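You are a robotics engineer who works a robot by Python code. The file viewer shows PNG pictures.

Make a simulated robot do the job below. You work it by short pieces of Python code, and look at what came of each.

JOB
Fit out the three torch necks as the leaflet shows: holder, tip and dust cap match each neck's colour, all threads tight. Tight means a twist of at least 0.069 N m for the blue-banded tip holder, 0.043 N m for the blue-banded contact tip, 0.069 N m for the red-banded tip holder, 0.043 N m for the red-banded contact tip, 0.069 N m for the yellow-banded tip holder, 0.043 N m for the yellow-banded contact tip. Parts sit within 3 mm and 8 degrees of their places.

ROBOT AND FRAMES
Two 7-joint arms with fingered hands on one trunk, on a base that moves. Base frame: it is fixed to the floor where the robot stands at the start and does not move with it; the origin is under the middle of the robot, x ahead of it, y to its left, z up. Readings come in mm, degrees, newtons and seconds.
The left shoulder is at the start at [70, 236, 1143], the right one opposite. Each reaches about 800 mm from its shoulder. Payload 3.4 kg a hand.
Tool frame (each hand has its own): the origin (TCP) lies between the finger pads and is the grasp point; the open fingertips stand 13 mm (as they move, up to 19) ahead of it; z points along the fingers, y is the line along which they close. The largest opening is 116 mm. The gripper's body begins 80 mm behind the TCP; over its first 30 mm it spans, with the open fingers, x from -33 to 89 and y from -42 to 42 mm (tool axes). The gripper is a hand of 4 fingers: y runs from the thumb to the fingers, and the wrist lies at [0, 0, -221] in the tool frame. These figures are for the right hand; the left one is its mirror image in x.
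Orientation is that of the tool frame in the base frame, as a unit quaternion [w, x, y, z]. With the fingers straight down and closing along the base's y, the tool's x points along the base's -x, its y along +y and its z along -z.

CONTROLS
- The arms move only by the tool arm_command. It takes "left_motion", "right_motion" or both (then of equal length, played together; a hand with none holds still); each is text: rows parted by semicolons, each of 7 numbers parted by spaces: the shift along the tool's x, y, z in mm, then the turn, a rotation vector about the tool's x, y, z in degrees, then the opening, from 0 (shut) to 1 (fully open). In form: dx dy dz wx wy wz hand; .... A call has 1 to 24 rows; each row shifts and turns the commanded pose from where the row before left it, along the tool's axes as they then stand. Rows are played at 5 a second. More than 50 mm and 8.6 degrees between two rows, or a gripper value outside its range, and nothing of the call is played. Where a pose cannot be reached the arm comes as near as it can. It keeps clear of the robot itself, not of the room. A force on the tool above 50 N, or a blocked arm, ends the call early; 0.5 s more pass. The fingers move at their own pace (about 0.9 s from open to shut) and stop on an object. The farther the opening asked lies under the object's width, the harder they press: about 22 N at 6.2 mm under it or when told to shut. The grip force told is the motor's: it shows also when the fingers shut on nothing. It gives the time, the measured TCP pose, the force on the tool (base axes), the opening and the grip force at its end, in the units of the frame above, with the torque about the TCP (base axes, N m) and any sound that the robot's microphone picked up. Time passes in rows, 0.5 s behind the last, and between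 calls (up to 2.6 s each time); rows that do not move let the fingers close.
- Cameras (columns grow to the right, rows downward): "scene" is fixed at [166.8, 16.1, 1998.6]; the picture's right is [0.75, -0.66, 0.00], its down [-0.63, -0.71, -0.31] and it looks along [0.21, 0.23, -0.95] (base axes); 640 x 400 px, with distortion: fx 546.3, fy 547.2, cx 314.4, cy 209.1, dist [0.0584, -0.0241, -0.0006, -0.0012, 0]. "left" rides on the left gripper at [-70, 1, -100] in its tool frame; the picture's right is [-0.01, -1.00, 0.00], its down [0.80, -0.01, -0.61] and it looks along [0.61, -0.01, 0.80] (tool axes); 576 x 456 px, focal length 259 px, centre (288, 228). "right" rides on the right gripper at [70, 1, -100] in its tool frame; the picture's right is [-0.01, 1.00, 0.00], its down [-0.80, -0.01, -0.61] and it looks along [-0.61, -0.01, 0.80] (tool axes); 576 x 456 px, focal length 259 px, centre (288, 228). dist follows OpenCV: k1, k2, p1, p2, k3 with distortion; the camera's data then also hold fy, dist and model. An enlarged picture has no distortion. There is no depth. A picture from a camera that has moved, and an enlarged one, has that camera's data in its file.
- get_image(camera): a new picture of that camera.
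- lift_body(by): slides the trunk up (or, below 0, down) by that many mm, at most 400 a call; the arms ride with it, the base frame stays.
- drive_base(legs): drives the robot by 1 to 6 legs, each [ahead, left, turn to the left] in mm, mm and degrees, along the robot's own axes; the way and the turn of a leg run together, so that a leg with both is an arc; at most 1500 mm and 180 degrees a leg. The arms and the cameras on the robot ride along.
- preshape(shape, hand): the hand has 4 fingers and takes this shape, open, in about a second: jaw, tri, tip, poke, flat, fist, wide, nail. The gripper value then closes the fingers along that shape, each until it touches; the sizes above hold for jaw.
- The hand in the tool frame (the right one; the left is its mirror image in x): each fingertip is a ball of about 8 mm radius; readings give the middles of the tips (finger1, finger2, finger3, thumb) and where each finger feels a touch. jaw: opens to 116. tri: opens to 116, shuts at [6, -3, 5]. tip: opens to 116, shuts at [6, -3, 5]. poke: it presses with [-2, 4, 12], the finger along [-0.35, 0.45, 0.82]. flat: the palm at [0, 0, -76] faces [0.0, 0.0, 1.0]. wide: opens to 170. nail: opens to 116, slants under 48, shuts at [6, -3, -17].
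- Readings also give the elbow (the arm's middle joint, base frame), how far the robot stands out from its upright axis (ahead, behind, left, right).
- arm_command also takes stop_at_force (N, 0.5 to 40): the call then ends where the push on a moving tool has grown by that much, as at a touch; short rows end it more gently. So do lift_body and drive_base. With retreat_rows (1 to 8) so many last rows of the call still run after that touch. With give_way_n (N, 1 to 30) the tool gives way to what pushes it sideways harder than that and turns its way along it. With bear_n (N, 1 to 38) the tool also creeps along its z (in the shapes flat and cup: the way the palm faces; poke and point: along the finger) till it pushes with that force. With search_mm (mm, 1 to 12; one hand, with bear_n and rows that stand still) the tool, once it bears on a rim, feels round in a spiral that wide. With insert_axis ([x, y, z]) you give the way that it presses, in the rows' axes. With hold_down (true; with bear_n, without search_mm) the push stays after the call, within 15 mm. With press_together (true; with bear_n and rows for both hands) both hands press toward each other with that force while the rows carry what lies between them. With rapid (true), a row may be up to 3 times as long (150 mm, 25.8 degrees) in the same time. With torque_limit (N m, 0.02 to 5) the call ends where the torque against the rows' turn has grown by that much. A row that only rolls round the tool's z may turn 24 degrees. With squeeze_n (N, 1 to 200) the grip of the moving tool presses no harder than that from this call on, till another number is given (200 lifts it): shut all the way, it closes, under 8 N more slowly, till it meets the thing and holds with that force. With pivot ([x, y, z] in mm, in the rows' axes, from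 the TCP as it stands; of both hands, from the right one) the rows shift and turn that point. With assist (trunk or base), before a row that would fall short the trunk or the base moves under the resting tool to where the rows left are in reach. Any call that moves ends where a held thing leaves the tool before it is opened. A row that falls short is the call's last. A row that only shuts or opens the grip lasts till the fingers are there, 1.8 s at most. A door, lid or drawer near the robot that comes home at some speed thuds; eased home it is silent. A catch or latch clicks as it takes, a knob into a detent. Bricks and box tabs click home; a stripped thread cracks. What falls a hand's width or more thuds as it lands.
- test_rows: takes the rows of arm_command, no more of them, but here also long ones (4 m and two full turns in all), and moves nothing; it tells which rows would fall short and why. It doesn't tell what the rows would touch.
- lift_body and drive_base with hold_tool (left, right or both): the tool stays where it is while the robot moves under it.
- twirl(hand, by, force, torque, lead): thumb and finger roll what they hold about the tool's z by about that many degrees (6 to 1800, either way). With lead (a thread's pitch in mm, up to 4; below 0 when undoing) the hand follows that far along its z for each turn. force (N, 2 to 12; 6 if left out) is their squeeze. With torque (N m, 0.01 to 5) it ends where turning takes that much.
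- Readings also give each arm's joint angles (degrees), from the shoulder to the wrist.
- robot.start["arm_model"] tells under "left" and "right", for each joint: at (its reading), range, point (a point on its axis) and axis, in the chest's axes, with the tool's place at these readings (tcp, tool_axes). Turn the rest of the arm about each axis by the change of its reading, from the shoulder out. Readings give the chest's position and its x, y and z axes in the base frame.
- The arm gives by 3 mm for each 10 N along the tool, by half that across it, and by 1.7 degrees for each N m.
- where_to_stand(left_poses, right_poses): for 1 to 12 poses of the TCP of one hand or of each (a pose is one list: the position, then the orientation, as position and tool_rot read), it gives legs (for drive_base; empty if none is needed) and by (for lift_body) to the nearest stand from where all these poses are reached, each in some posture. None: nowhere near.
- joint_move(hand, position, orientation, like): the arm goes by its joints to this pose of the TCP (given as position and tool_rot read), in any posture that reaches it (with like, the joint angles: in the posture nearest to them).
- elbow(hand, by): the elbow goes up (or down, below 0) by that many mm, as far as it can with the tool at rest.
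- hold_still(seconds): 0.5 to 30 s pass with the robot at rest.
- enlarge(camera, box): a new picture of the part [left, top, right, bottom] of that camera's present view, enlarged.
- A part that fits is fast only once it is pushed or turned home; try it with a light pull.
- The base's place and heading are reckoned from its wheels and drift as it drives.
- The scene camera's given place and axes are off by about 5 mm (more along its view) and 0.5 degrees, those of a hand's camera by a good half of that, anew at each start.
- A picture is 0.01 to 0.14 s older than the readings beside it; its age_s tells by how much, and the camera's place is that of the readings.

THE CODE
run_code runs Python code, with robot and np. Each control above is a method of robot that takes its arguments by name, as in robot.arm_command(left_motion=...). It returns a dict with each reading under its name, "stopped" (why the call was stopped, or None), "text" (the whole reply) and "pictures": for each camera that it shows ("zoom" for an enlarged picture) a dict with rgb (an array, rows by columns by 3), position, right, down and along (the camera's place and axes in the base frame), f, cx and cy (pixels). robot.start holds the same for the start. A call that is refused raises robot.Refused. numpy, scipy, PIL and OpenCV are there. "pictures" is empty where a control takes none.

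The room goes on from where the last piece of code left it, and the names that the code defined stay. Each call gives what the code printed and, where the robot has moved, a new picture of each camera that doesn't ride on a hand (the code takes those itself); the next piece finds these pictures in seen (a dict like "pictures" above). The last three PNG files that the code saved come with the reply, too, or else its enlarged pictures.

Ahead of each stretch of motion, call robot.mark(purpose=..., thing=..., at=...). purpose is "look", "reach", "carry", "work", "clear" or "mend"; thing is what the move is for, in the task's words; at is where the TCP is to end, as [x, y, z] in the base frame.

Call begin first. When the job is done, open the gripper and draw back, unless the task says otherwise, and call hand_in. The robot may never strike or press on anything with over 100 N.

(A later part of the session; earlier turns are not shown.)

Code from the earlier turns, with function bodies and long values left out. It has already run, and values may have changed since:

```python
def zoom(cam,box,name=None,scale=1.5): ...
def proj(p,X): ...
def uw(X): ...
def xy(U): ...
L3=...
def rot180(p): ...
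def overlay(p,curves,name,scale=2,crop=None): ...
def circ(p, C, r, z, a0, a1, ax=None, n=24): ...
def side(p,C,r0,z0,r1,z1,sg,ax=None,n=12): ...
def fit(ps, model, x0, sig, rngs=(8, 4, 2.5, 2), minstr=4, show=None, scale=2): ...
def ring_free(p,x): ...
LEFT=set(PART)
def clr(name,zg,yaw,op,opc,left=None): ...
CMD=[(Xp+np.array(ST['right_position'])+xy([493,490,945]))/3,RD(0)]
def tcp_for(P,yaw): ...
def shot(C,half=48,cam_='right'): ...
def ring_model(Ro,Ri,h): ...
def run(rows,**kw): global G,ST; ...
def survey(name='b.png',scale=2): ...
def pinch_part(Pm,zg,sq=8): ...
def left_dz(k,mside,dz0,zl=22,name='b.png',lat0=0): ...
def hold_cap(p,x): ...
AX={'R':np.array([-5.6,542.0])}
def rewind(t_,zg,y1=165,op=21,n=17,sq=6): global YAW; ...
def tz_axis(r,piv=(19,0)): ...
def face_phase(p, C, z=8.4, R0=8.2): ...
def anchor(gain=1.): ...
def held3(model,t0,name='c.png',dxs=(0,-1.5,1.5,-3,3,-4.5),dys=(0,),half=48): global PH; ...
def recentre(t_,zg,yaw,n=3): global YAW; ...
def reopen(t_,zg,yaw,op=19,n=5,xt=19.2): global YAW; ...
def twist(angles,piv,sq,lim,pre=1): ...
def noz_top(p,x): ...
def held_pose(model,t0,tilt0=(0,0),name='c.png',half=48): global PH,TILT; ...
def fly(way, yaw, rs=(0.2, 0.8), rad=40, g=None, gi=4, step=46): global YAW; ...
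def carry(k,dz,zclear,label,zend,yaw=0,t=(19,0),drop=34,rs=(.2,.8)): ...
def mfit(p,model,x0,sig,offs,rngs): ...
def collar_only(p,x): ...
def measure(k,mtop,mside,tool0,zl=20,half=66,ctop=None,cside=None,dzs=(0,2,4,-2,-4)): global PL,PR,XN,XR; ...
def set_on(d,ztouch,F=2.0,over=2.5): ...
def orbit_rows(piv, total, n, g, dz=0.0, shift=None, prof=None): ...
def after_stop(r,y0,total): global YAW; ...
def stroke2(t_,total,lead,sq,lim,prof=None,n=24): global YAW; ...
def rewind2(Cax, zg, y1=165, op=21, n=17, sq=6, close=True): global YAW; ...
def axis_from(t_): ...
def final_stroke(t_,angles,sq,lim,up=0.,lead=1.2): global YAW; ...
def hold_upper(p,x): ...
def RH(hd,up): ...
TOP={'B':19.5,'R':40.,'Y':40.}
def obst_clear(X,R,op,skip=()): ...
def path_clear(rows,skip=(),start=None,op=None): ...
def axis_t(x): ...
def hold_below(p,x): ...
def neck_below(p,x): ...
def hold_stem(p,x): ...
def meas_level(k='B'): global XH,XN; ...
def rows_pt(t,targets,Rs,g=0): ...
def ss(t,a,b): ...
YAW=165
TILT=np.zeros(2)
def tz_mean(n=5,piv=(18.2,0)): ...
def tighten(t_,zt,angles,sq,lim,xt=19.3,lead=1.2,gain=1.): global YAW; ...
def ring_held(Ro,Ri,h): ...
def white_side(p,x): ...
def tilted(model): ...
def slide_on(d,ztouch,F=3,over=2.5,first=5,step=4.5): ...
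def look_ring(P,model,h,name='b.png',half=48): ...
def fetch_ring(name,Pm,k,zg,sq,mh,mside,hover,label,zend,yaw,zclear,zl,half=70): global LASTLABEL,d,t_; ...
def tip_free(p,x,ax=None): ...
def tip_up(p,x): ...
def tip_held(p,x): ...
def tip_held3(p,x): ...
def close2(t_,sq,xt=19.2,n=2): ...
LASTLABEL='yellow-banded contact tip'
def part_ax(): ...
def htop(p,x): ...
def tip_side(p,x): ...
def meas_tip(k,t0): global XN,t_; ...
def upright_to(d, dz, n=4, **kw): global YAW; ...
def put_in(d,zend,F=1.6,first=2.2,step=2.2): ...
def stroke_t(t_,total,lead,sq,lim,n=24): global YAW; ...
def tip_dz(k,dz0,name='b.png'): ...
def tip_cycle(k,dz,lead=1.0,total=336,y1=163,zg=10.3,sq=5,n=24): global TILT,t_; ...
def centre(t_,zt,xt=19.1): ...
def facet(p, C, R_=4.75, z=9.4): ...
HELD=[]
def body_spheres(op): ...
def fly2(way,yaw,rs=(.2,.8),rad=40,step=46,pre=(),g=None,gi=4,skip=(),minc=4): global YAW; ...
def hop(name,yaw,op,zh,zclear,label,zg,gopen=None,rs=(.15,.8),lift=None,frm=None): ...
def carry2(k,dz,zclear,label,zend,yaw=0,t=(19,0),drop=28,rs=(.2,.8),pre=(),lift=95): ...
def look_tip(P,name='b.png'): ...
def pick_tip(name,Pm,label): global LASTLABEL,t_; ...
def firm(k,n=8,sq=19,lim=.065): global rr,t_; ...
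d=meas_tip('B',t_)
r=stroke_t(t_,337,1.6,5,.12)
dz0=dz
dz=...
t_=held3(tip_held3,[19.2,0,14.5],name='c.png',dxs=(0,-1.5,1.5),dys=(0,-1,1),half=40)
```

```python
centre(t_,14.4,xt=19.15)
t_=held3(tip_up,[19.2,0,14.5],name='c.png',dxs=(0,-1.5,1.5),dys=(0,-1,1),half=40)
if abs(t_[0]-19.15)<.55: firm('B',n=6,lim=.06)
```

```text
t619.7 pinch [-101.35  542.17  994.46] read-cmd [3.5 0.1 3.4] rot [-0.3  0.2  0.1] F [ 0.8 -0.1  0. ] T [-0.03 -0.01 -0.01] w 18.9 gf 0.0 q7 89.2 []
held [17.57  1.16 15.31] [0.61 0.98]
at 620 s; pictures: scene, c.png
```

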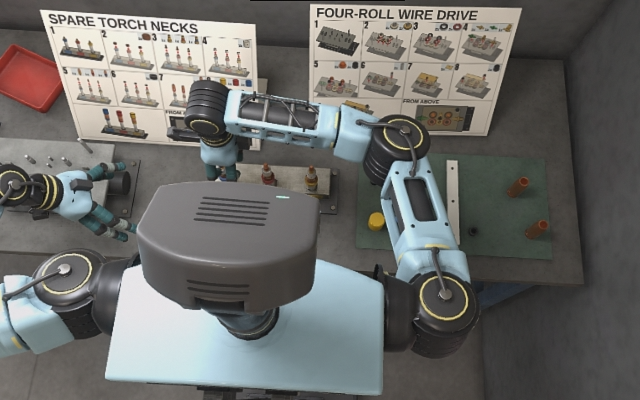

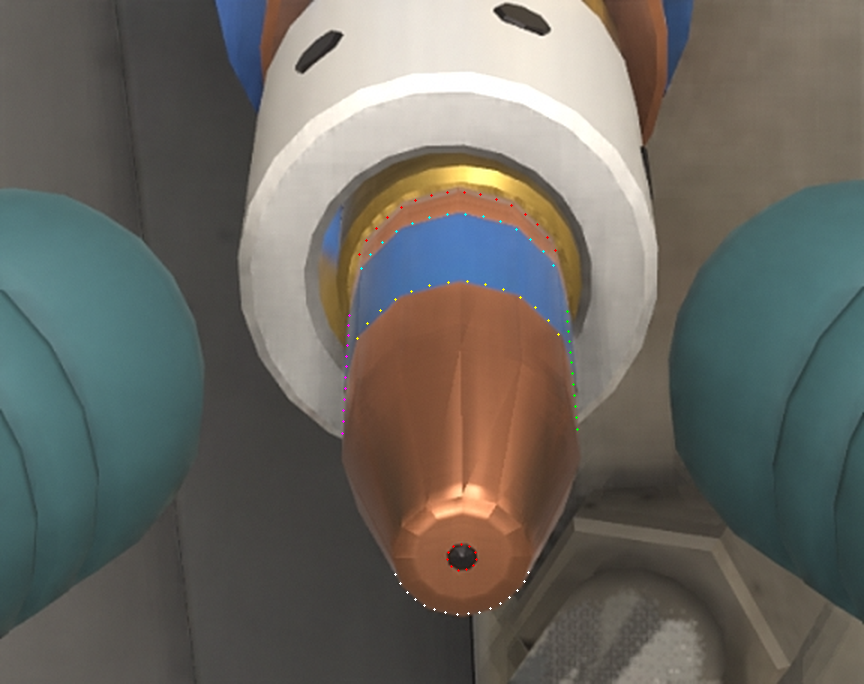

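```python
centre(t_,14.4,xt=19.1)
t_=held3(tip_up,[19.2,0,14.5],name='c.png',dxs=(0,-1.5,1.5),dys=(0,-1,1),half=40)
if abs(t_[0]-19.1)<.55: firm('B',n=6,lim=.06)
```

```text
t620.3 pinch [-99.76 543.25 993.55] read-cmd [3.9 0.4 3.6] rot [-0.3  0.2  0.1] F [-0.3  0.1 -0.8] T [-0.01 -0.01  0.04] w 18.9 gf 0.2 q7 89.0 []
held [19.04  0.11 14.76] [0.67 0.98]
   planned end [-99.5  543.97 993.48]
t623.3 pinch [-96.38 547.33 993.5 ] read-cmd [-1.2  0.7  3.3] rot [-0.1 -0.1  7.6] F [-4.5  2.2 -0.4] T [0.02 0.01 0.04] w 3.8 gf 18.8 q7 129.7 ['right_touch: [[17.1, 5.1, 3.8], -, -, [17.1, -4.0, 4.0]]', 'stopped in row 8 (right hand): the torque grew by the amount asked; the commanded pose is now the measured one']
   stopped after 39 deg
   Tz 0.014 [[19.1, 9.1, 4.0], [-19.3, 4.2, 4.5], [-18.8, -6.7, 4.5], [17.5, -8.8, 3.7]]
t625.1 pinch [-99.37 546.32 995.95] read-cmd [ 1.5 -1.2  0.9] rot [-0.   0.1  0.2] F [ 0.   0.  -1.4] T [0.01 0.   0.02] w 17.9 gf 0.0 q7 129.4 ['right_mean force: [-0.17, 1.15, -0.42]']
stopped in row 8 (right hand): the torque grew by the amount asked; the commanded pose is now the measured one Tz axis 0.014
held [17.63  0.78 13.82] [0.6  0.99]
left: lat -0.01 dz -0.15 [0.31 0.9 ] [0.92 0.76]
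flats (np.float64(27.1), 0.063) (np.float64(27.6), 0.065)
at 625 s; pictures: scene, c.png, a.png, b.png
```

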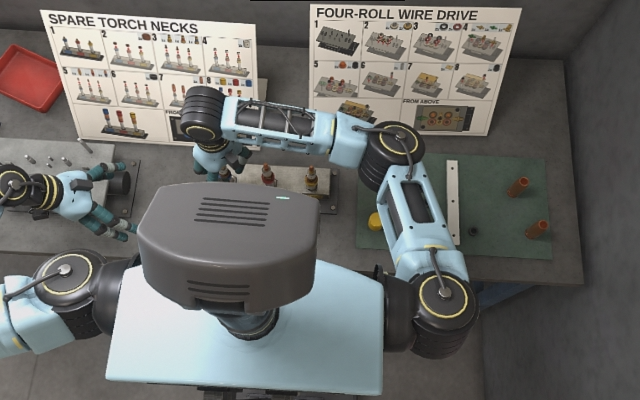

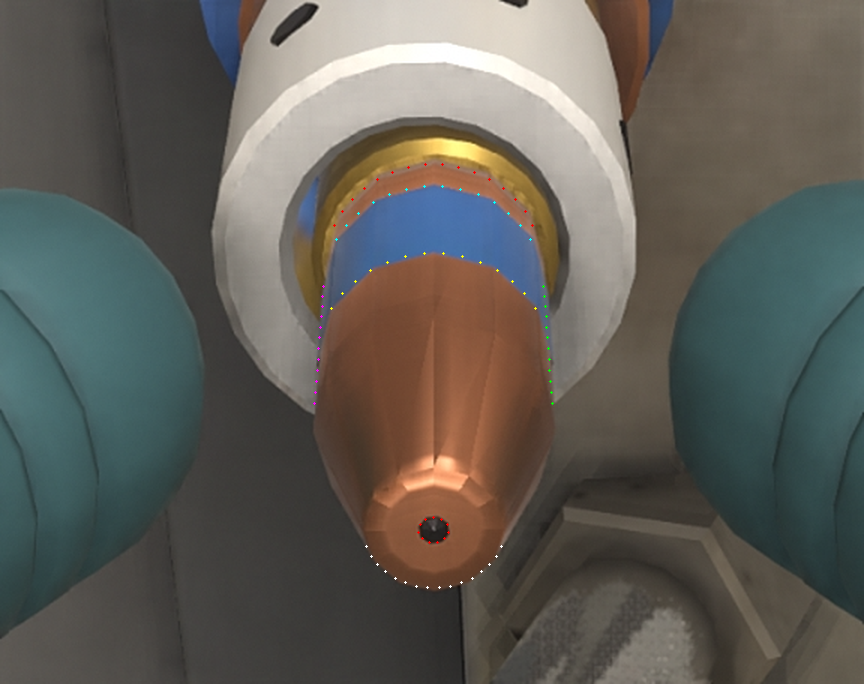

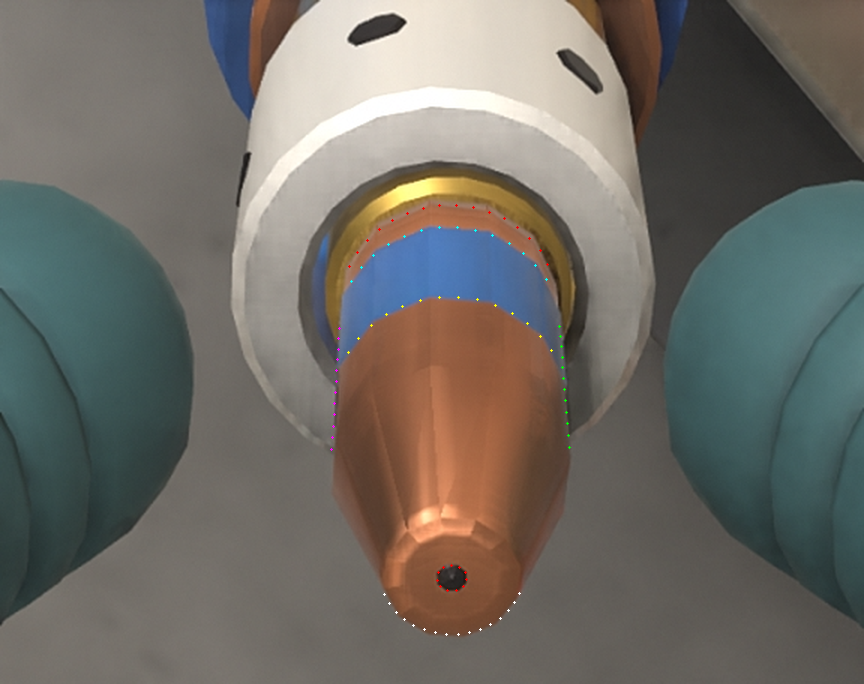

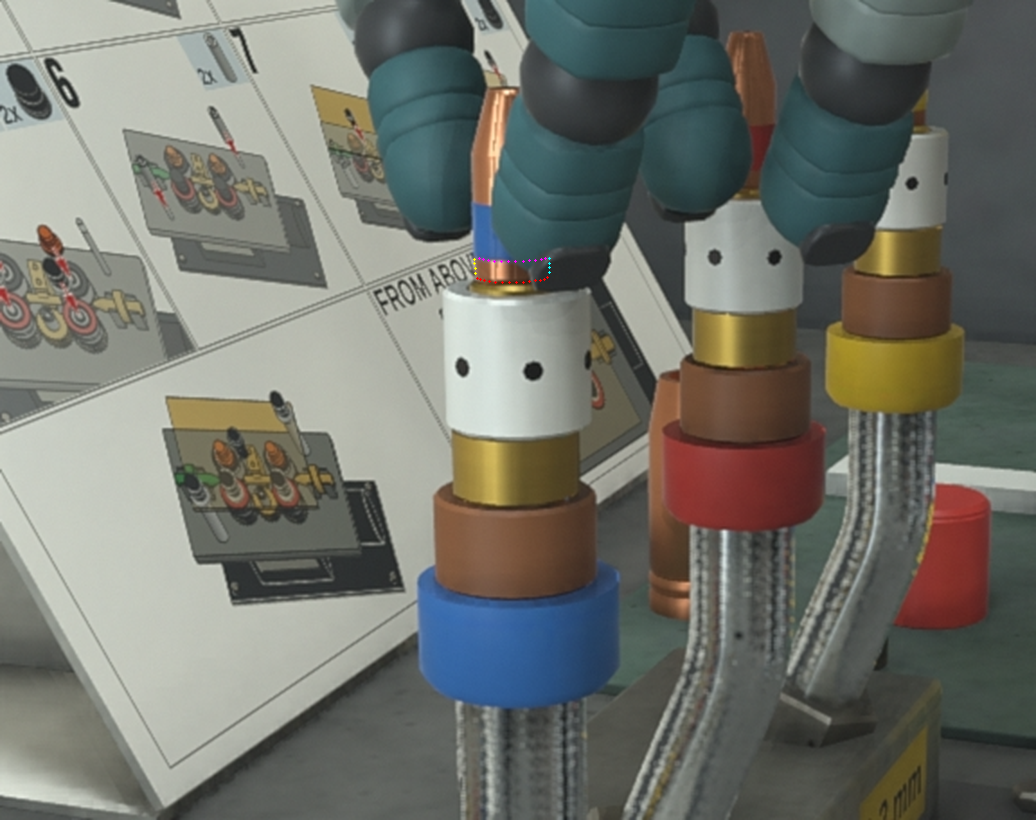

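```python
rewind2(axis_from(t_),9.6,y1=-25,op=18,n=7,close=False)
t_=held3(tip_up,[19.2,0,14.5],name='c.png',dxs=(0,-1.5,1.5),dys=(0,-1,1),half=40)
```

```text
t627.4 pinch [-97.49 544.37 996.73] read-cmd [ 0.4 -1.6  1.8] rot [-0.1  0.1  0.1] F [0.7 0.1 0.4] T [-0.04 -0.01  0.  ] w 17.6 gf 0.1 q7 18.2 []
held [18.95  0.02 15.29] [0.59 0.98]
at 627 s; pictures: scene, c.png
```

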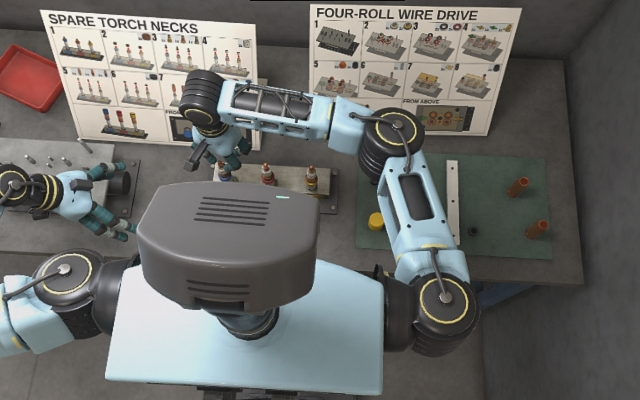

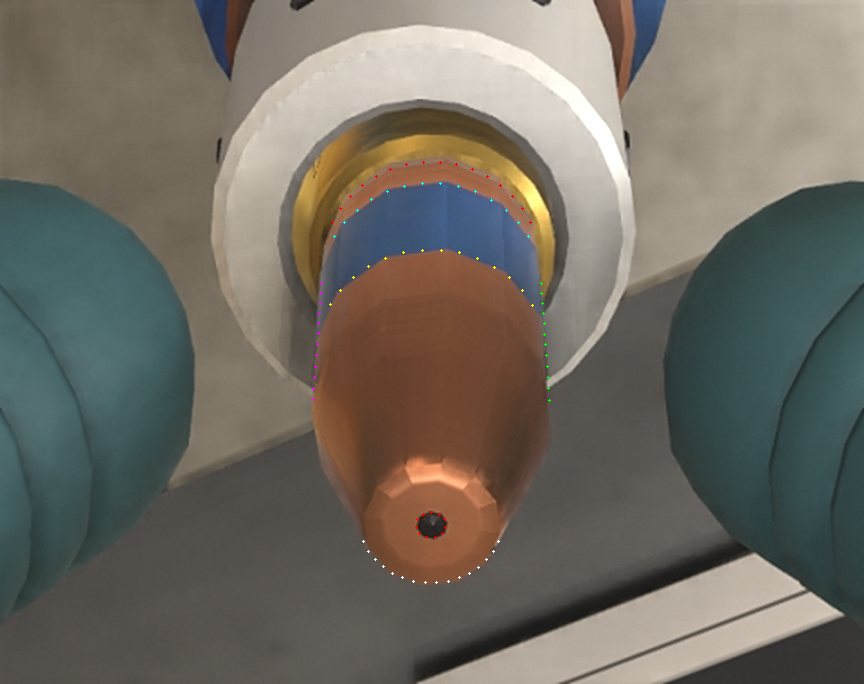

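```python
firm('B',n=7,sq=22,lim=.07)
```

```text
planned end [-98.09 545.11 996.66]
t629.7 pinch [-100.41  551.07  996.69] read-cmd [-0.5 -0.3 -0.2] rot [-0.1 -0.1 25.3] F [-0.5 -1.1 -0.1] T [ 0.01 -0.03  0.08] w 1.9 gf 21.5 q7 48.4 ['right_touch: [[18.1, 5.2, 4.9], -, -, [18.2, -3.7, 4.2]]', 'stopped in row 8 (right hand): the torque grew by the amount asked; the commanded pose is now the measured one']
   stopped after 29 deg
   Tz 0.069 [[18.7, 10.2, 4.3], [-18.6, 4.9, 3.4], [-19.3, -5.3, 3.2], [17.3, -9.0, 4.7]]
t631.0 pinch [-97.55 543.19 995.7 ] read-cmd [-0.1  0.5  0.8] rot [-0.   0.   0.1] F [ 0.1 -0.9  0.9] T [0.04 0.01 0.01] w 16.2 gf 0.0 q7 48.2 ['right_mean force: [-0.47, -0.5, -0.81]']
stopped in row 8 (right hand): the torque grew by the amount asked; the commanded pose is now the measured one Tz axis 0.070
held [19.27  0.33 14.57] [0.65 0.97]
left: lat 0.03 dz -0.07 [0.31 0.86] [0.36 0.91]
flats (np.float64(27.3), 0.064) (np.float64(27.3), 0.065)
at 631 s; pictures: scene, a.png, b.png
```

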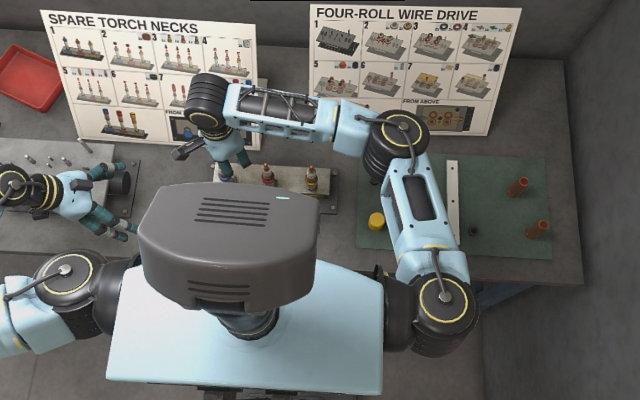

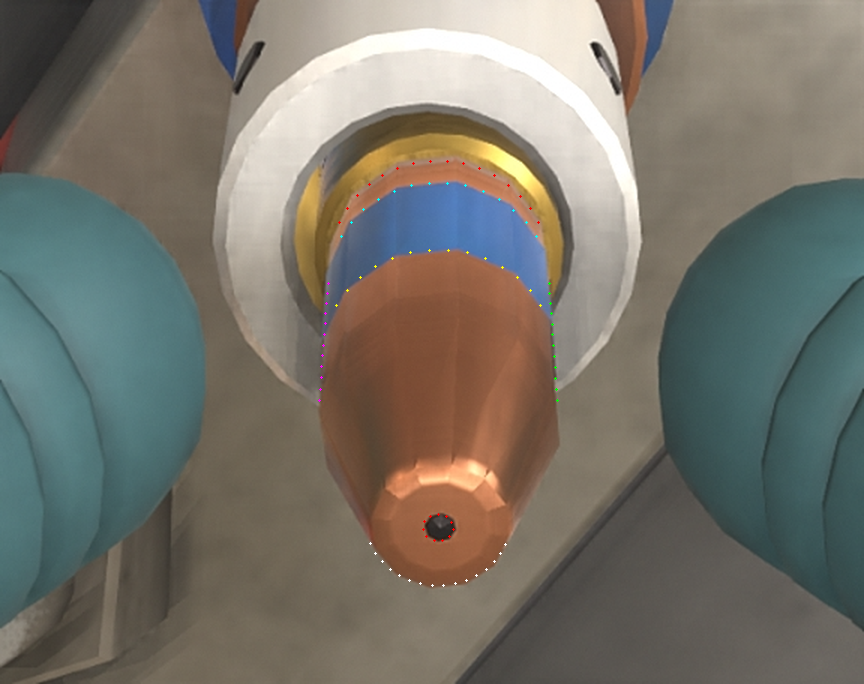

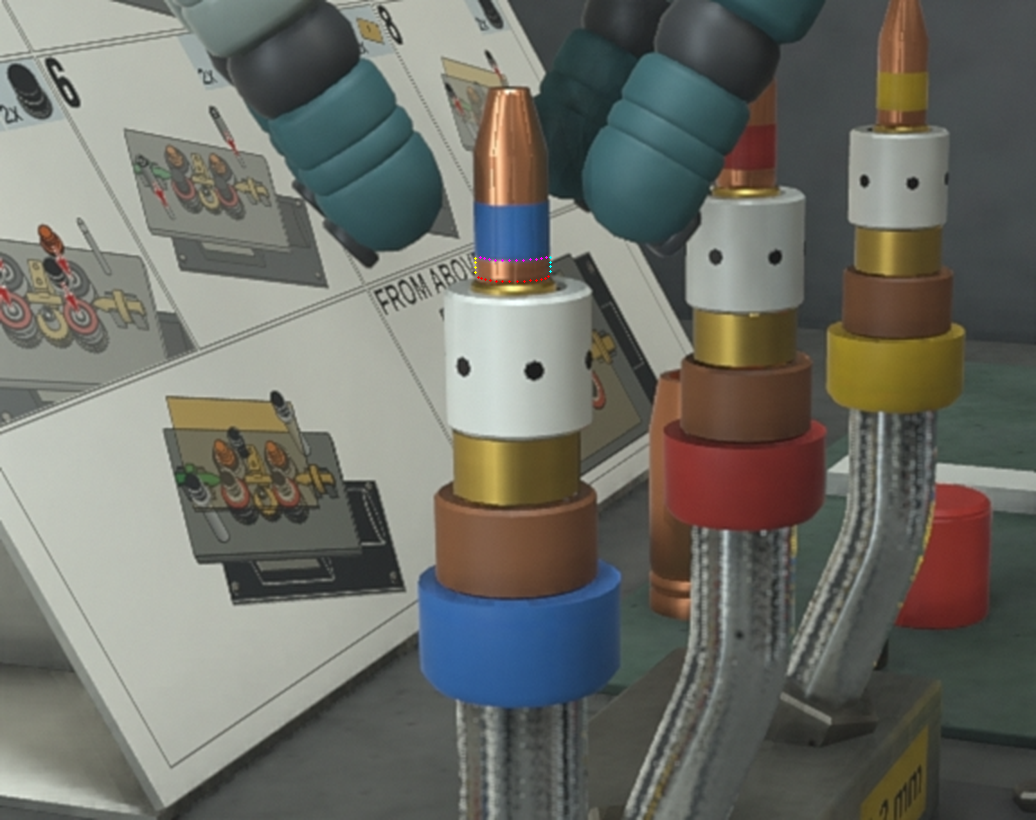

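```python
TOP['B']=63.; print(YAW,LEFT)
for nm in ('blackA','blackB','blackC'):
    print(nm,[(y,float(clr(nm,7.2,y,30,0)[0]),clr(nm,7.2,y,30,0)[1]) for y in range(-180,180,15)])
z=zoom('scene',[60,20,260,145],'a.png',2)
```

```text
-53.71828480510278 {'capB', 'nozB', 'nozA', 'capY', 'blackA', 'nozC', 'blackB', 'capR', 'blackC'}
blackA [(-180, -8.1, 'capB'), (-165, 2.5, 'strip'), (-150, -3.1, 'strip'), (-135, -6.4, 'strip'), (-120, -6.9, 'strip'), (-105, -5.5, 'strip'), (-90, -0.7, 'strip'), (-75, -5.5, 'strip'), (-60, -6.9, 'strip'), (-45, -6.4, 'strip'), (-30, -3.1, 'strip'), (-15, 2.5, 'strip'), (0, 5.6, 'capR'), (15, 1.1, 'capR'), (30, 1.9, 'capB'), (45, 3.1, 'capB'), (60, -2.8, 'capB'), (75, -9.5, 'capB'), (90, -9.5, 'capB'), (105, -3.9, 'capB'), (120, 1.0, 'capB'), (135, -1.1, 'capB'), (150, -7.7, 'capB'), (165, -9.5, 'capB')]
blackB [(-180, -2.5, 'strip'), (-165, -1.8, 'strip'), (-150, 0.3, 'strip'), (-135, 4.0, 'strip'), (-120, 9.2, 'strip'), (-105, 15.4, 'strip'), (-90, 22.1, 'strip'), (-75, 15.4, 'strip'), (-60, 9.2, 'strip'), (-45, 4.0, 'strip'), (-30, 0.3, 'strip'), (-15, -1.8, 'strip'), (0, -2.5, 'strip'), (15, -8.0, 'strip'), (30, -8.0, 'strip'), (45, -8.0, 'strip'), (60, -8.0, 'strip'), (75, -8.0, 'strip'), (90, -8.0, 'strip'), (105, -8.0, 'strip'), (120, -8.0, 'strip'), (135, -8.0, 'strip'), (150, -8.0, 'strip'), (165, -8.0, 'strip')]
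blackC [(-180, -8.5, 'capR'), (-165, -5.4, 'capR'), (-150, -9.5, 'capR'), (-135, -9.5, 'capR'), (-120, -9.5, 'capR'), (-105, -8.9, 'capR'), (-90, -12.2, 'nozA'), (-75, -12.5, 'nozA'), (-60, -9.5, 'capR'), (-45, -9.5, 'capR'), (-30, -4.3, 'capR'), (-15, -8.7, 'capR'), (0, -8.5, 'capR'), (15, -12.8, 'nozA'), (30, -8.3, 'nozA'), (45, 1.4, 'nozA'), (60, -1.4, 'nozA'), (75, 3.7, 'nozA'), (90, 13.5, 'nozA'), (105, 20.9, 'capR'), (120, 13.6, 'capR'), (135, 4.7, 'capR'), (150, -3.6, 'capR'), (165, -8.7, 'capR')]
at 631 s; pictures: a.png
```

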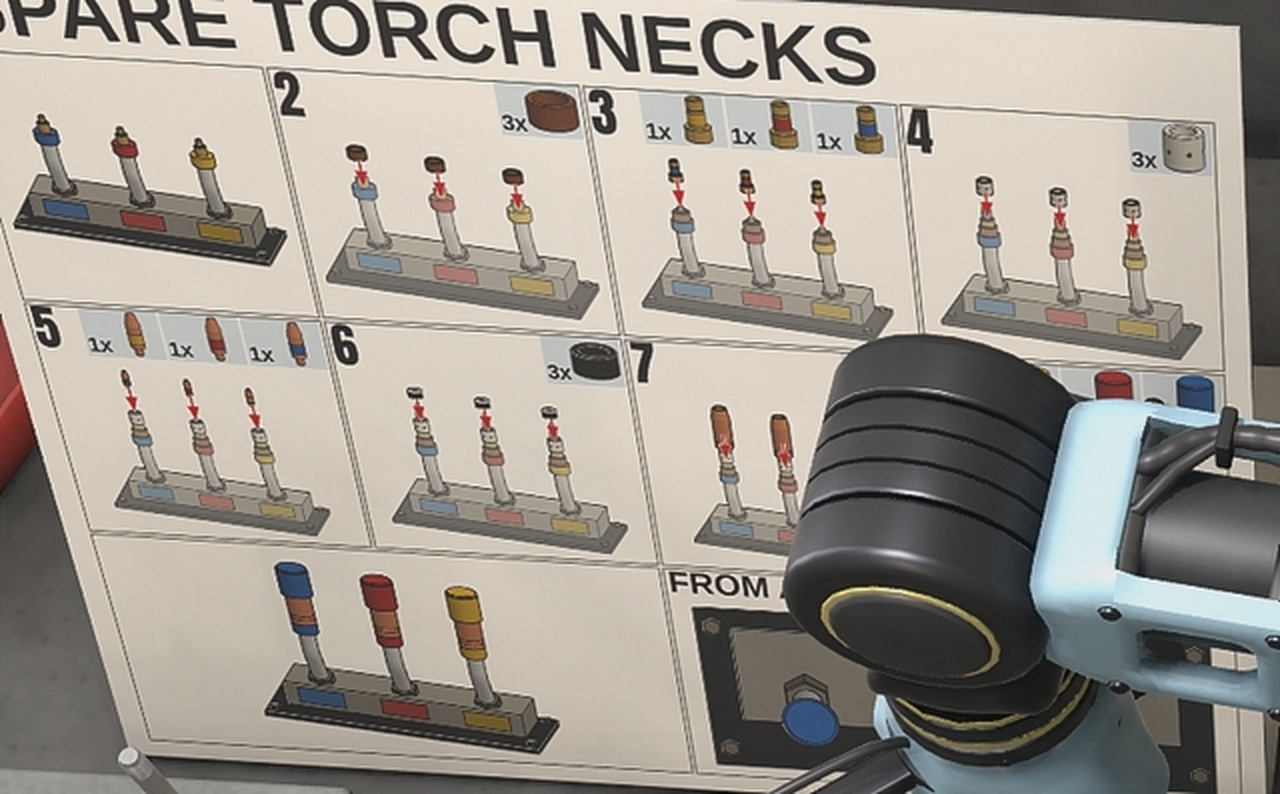

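```python
P=hop('blackB',-85,31,42,1045,'black ring',7.2,frm='B')
anchor(); p=survey('a.png',1.5)
ps=shot(xy(P+[0,0,5]),half=44)
x,q=mfit(ps,ring_free,np.r_[xy(P),10,6.1,9.5],[3,3,1,.5,.7,1],[np.array([a,b,0]) for a in (-2,0,2) for b in (-2,0,2)],(14,8,4,2.5,2)); print(uw(x[:3]),x[3:],q)
overlay(ps,[proj(ps,c_) for c_ in ring_free(ps,x)],'b.png',1.5)
```

```text
clearance (28.6, 'neckY') rows 17
t635.6 pinch [446.9 482.1 866.2] read-cmd [-0.6  1.  -0.9] rot [0.1 0.3 0.2] F [ 0.6 -0.7  1.2] T [-0.01 -0.02  0.  ] w 30.2 gf 0.1 q7 17.9 []
[445.64 481.83 824.28] [9.9  6.28 9.95] [0.39 0.95]
at 636 s; pictures: scene, a.png, b.png
```

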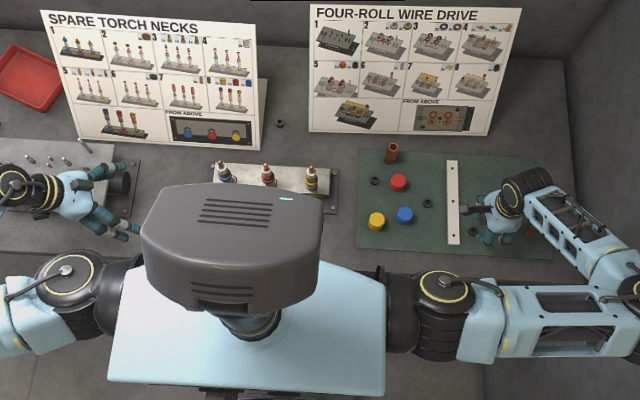

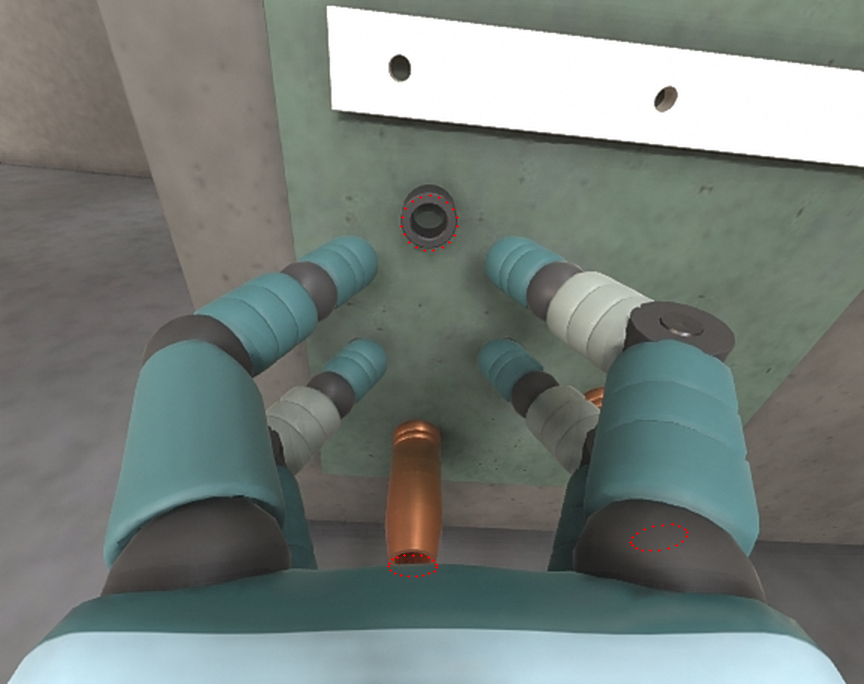

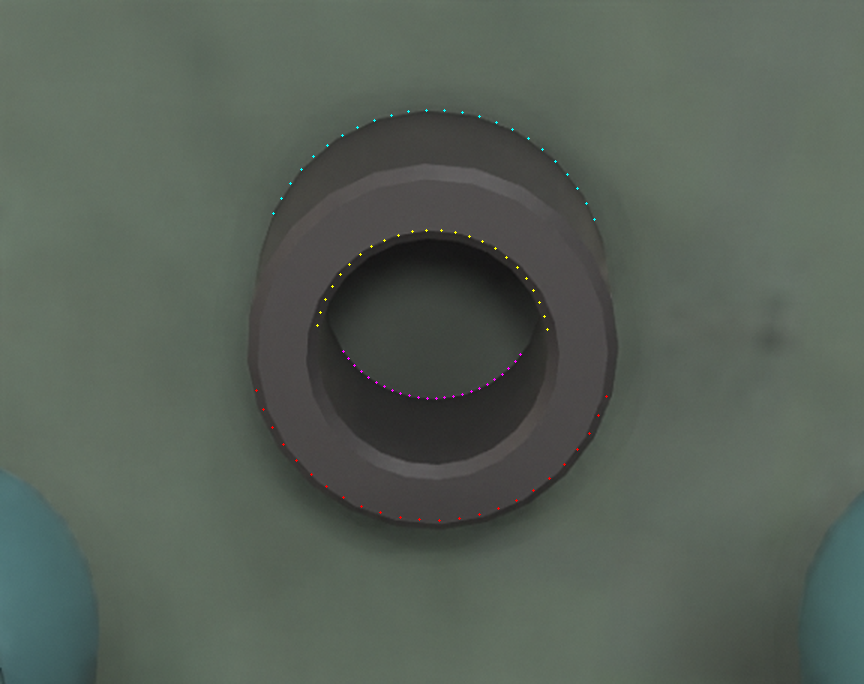

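```python
black=ring_model(10,6.1,10.3)
def black_h(p,x):
    C=x[:3]; ax=CMD[1]@np.array([np.sin(np.radians(x[3])),np.sin(np.radians(x[4])),-1]) if len(x)>3 else None
    return [circ(p,C,10,9.8,130,230,ax),circ(p,C,10,.4,-55,55,ax),circ(p,C,6.6,10.3,-80,80,ax),circ(p,C,6.1,0.4,135,225,ax),circ(p,C,9.5,10.3,-50,50,ax)]
def black_side(p,x):
    C=x[:3]
    return [side(p,C,10,.6,10,9,1,n=8),side(p,C,10,.6,10,9,-1,n=8),circ(p,C,9.8,.1,-70,70,n=18)]
x,q=fit(ps,black,x[:3],[2,2,1],rngs=(4,2.5,2)); Pm=uw(x[:3]); print(Pm,q)
def fetch_black(name,Pm,k,yaw,rs=(.2,.8)):
    global t_,d,LASTLABEL
    r=pinch_part(Pm,7.2,7); LEFT.discard(name); LASTLABEL='black ring'
    t_=held_pose(black_h,[19,0,12.2],name='c.png'); HELD[:]=[(19,0,6,11)]
    assert abs(t_[0]-19.2)<2 and abs(t_[1])<2.5
    r=carry2(k,67+t_[2]-5,1050,LASTLABEL,38.5+7,yaw=yaw,t=(t_[0],t_[1]),rs=rs,drop=22); assert not r['stopped']
    t_=held_pose(black_h,t_,name='c.png')
    d=measure(k,tilted(black_h),black_side,t_,zl=36,half=76)
def lshot(C,half=None):
    half=half or 58
    u,v=proj(L3,C); hx=half; hy=half*456/576
    p=zoom('left',[u-hx,v-hy,u+hx,v+hy])
    for k_ in ('position','right','down','along'): p[k_]=L3[k_]
    return rot180(p)
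fetch_black('blackB',Pm,'B',-10)
```

```text
[445.68 481.84 824.66] [0.22 0.88]
t638.6 pinch [445.68 481.84 831.86] read-cmd [-0.2  1.1  1. ] rot [-0.1 -0.2 -0.2] F [-0.6 -0.8  0.9] T [-0.01  0.04  0.01] w 11.2 gf 7.1 q7 20.3 ['right_mean force: [-0.39, -0.79, 1.87]', 'right_touch: [[20.0, 11.7, 5.2], -, -, [18.3, -8.4, 3.2]]']
   tips [[19.1, 15.5, 4.1], [-18.9, 5.5, 4.0], [-19.0, -6.2, 4.4], [19.4, -15.0, 4.0]]
held [18.89  0.26 11.67] tilt [0.08 2.22] [0.28 0.79]
   clearance (30.9, 'neckY') rows 18
t643.5 pinch [ -95.53  542.26 1021.47] read-cmd [-0.8  1.6  1.1] rot [-0.  -0.3 -0.2] F [-0.6  0.8 -0.8] T [-0.01  0.   -0.04] w 9.0 gf 6.7 q7 3.5 ['right_touch: [[19.0, 11.2, 3.8], -, -, [17.8, -7.9, 4.5]]']
held [18.81  0.98 11.88] tilt [-1.5   0.62] [0.42 0.82]
neck [-95.92 540.71 947.97] [0.18 1.  ] | part in tool [18.85  0.97 11.85] [0.35 0.77] | right d [-0.54  1.87 66.65] lat 1.92 | left lat 1.64 dz 67.46 [0.37 0.93] [0.16 0.5 ] | fused [-0.58  1.63 67.41]
at 643 s; pictures: scene, c.png, a.png, b.png
```

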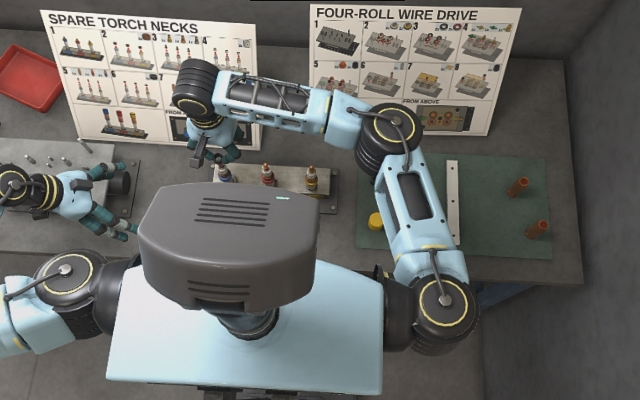

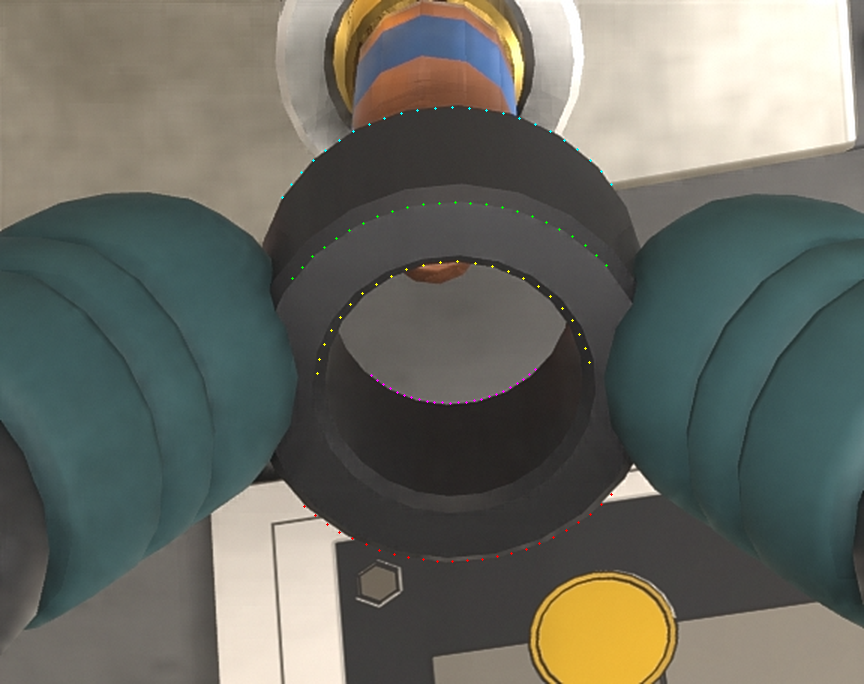

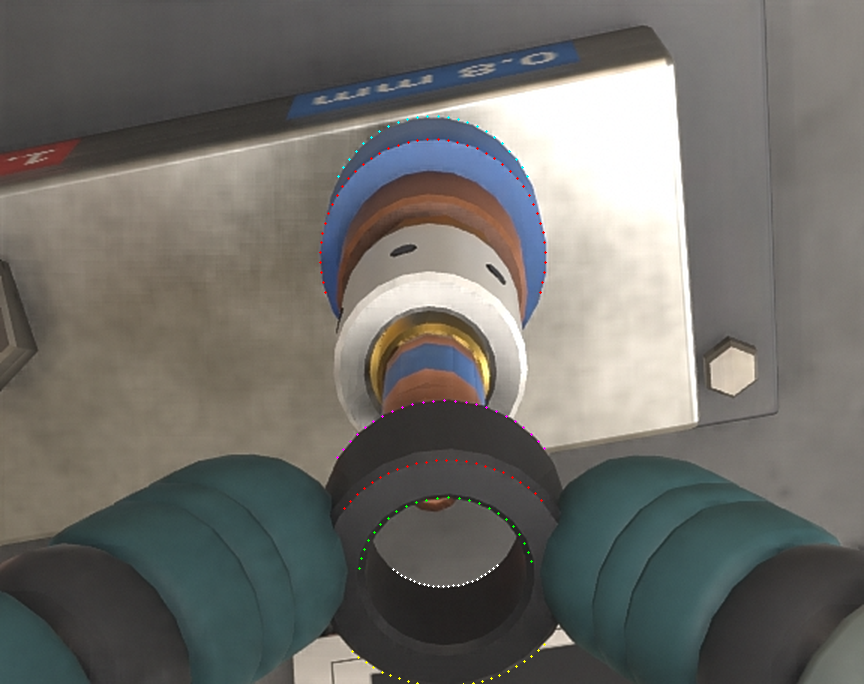

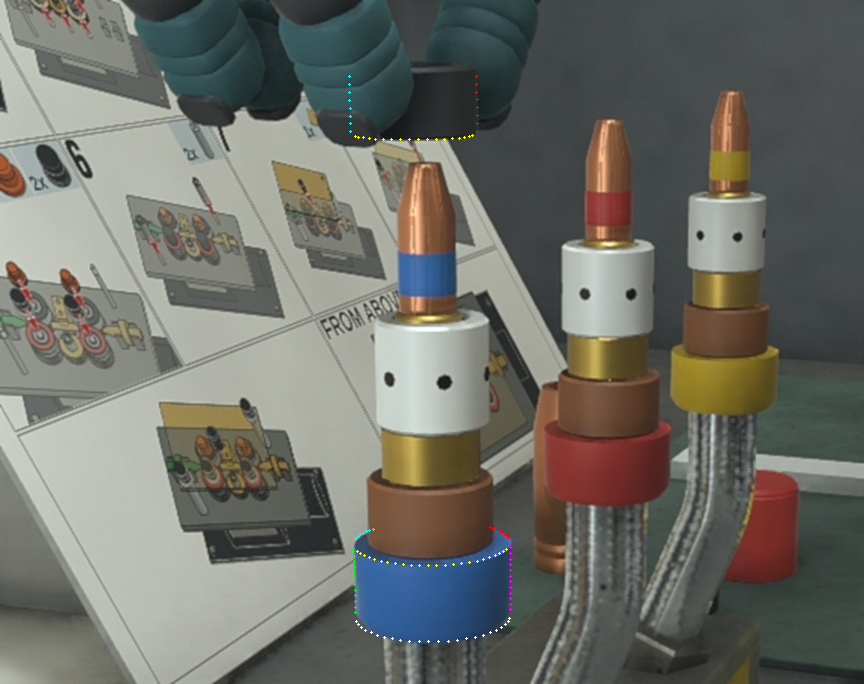

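```python
r=slide_on(d,38.5,first=6)
dz=left_dz('B',black_side,38.5,zl=30)
t_=held_pose(black_h,t_,name='c.png')
```

```text
t645.3 pinch [-94.96 540.62 990.06] read-cmd [0.7 2.5 2.3] rot [-0.1 -0.2 -0.1] F [ 0.2 -0.5  1.6] T [-0.01  0.    0.01] w 9.0 gf 7.0 q7 3.2 ['right_touch: [[18.8, 10.6, 4.9], -, -, [18.1, -8.3, 4.8]]']
left: lat 0.05 dz 38.63 [0.35 0.92] [0.13 0.38]
held [18.65  0.91 11.66] tilt [-0.54  1.53] [0.38 0.58]
at 645 s; pictures: scene, b.png, c.png
```

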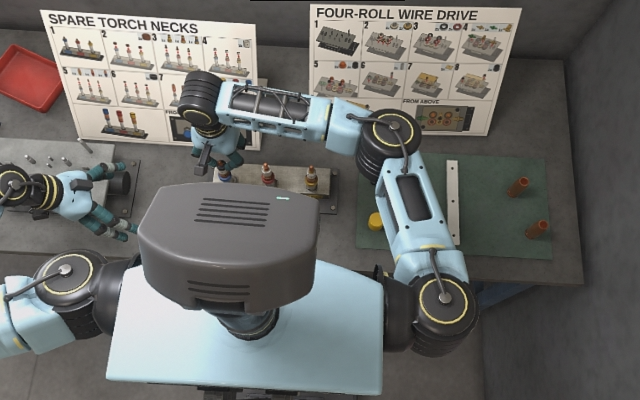

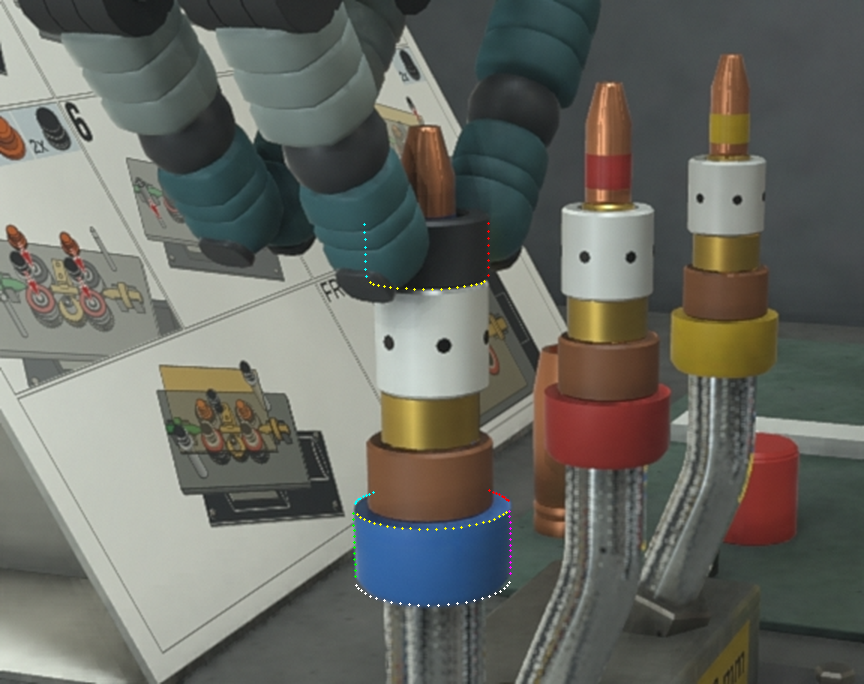

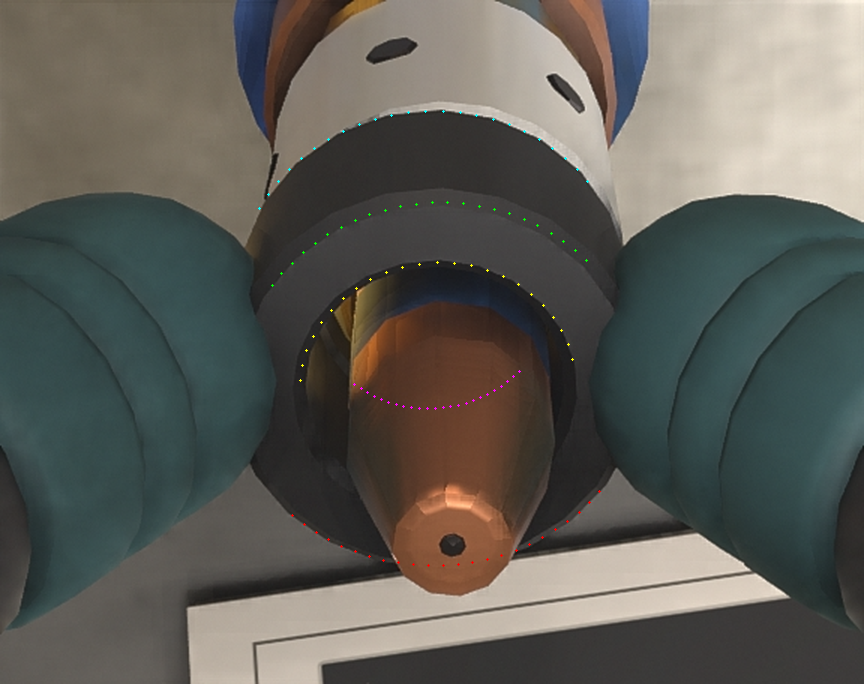

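```python
P=hop('blackA',-6,30,48,1045,'black ring',7.2,gopen=30,frm='B')
anchor(); p=survey('a.png',1.5)
Pm,q=look_ring(P,black,10.3,name='c.png')
dz=left_dz('B',black_side,38.5,zl=30)
print(clr('blackA',7.2,-6,30,0))
```

```text
t646.6 pinch [-94.96 540.62 990.06] read-cmd [-0.2  2.   1.5] rot [-0.1 -0.2 -0.1] F [ 0.6  0.  -0.3] T [ 0.   -0.01  0.01] w 29.1 gf 0.2 q7 3.2 ['right_mean force: [0.0, 0.07, 1.05]']
   clearance (28.6, 'capB') rows 15
t650.8 pinch [346.03 542.62 872.2 ] read-cmd [ 1.5 -0.3  0.9] rot [-0.   0.  -0.2] F [ 0.   0.4 -0.4] T [-0.01 -0.01 -0.02] w 29.4 gf 0.1 q7 -41.9 []
found [346.73 541.6  824.34] [0.27 0.45]
left: lat -0.05 dz 38.81 [0.31 0.88] [0.26 0.94]
(np.float64(6.7), 'strip')
at 651 s; pictures: scene, a.png, c.png, b.png
```

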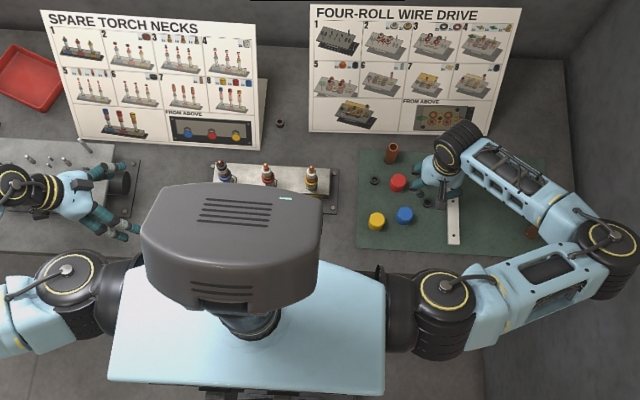

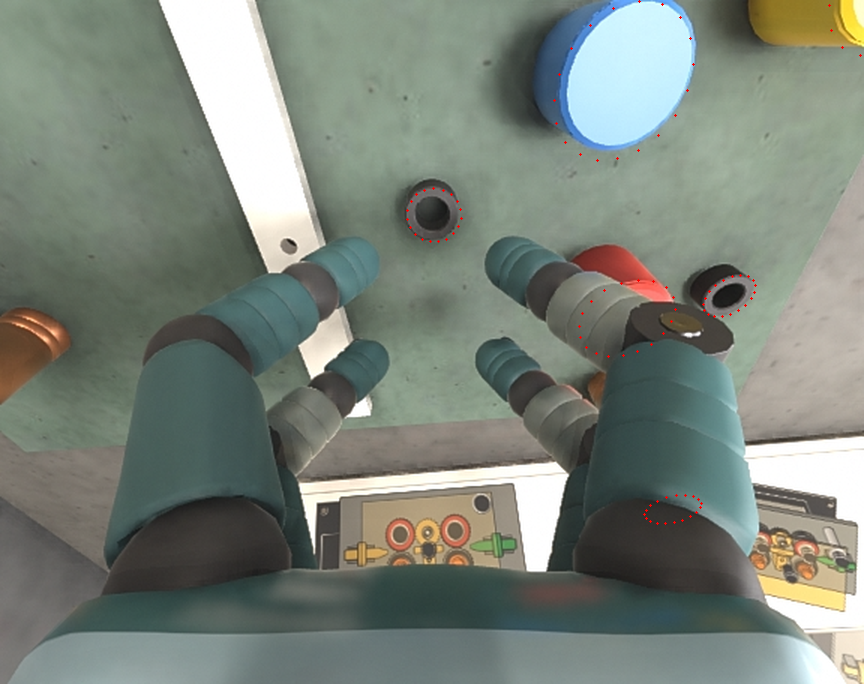

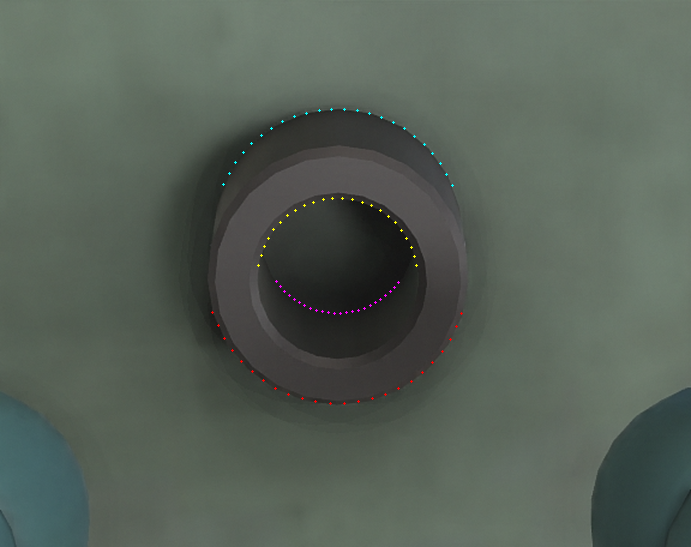

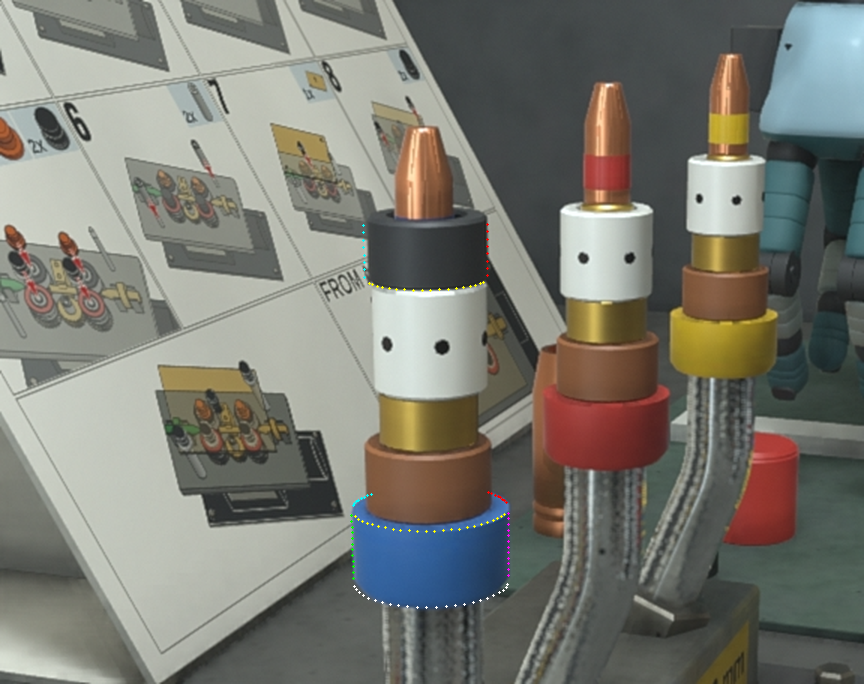

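```python
fetch_black('blackA',Pm,'R',0)
```

```text
t653.6 pinch [346.73 541.6  831.54] read-cmd [-1.7  1.3  1.6] rot [-0.  -0.  -0.2] F [ 0.1  0.  -0.7] T [ 0.01  0.   -0.01] w 10.2 gf 2.5 q7 -41.9 ['right_mean force: [0.14, 0.13, 0.03]', 'right_touch: [[18.2, 9.6, 3.6], -, -, [18.5, -8.6, 4.2]]']
   tips [[18.1, 16.9, 3.5], [-19.1, 5.3, 4.7], [-18.3, -6.7, 5.4], [20.0, -15.3, 3.5]]
held [19.11  0.57 12.45] tilt [ 3.07 -0.13] [0.34 0.54]
   clearance (32.1, 'neckY') rows 14
t657.6 pinch [  -5.43  541.91 1022.25] read-cmd [-0.2  0.4  2.5] rot [-0.3 -0.  -0.2] F [-0.8  0.8  0. ] T [-0.01 -0.02  0.01] w 10.4 gf 7.2 q7 -5.6 ['right_touch: [[17.8, 10.1, 4.0], -, -, [18.8, -9.2, 5.1]]']
held [18.64  0.74 12.89] tilt [-1.16 -2.15] [0.43 0.97]
neck [ -6.13 541.23 945.47] [0.36 0.9 ] | part in tool [18.67  0.72 12.86] [0.38 0.88] | right d [-0.02  1.01 68.92] lat 0.96 | left lat 0.03 dz 69.87 [0.37 0.94] [0.15 0.74] | fused [ 0.01  0.56 69.95]
at 658 s; pictures: scene, c.png, a.png, b.png
```

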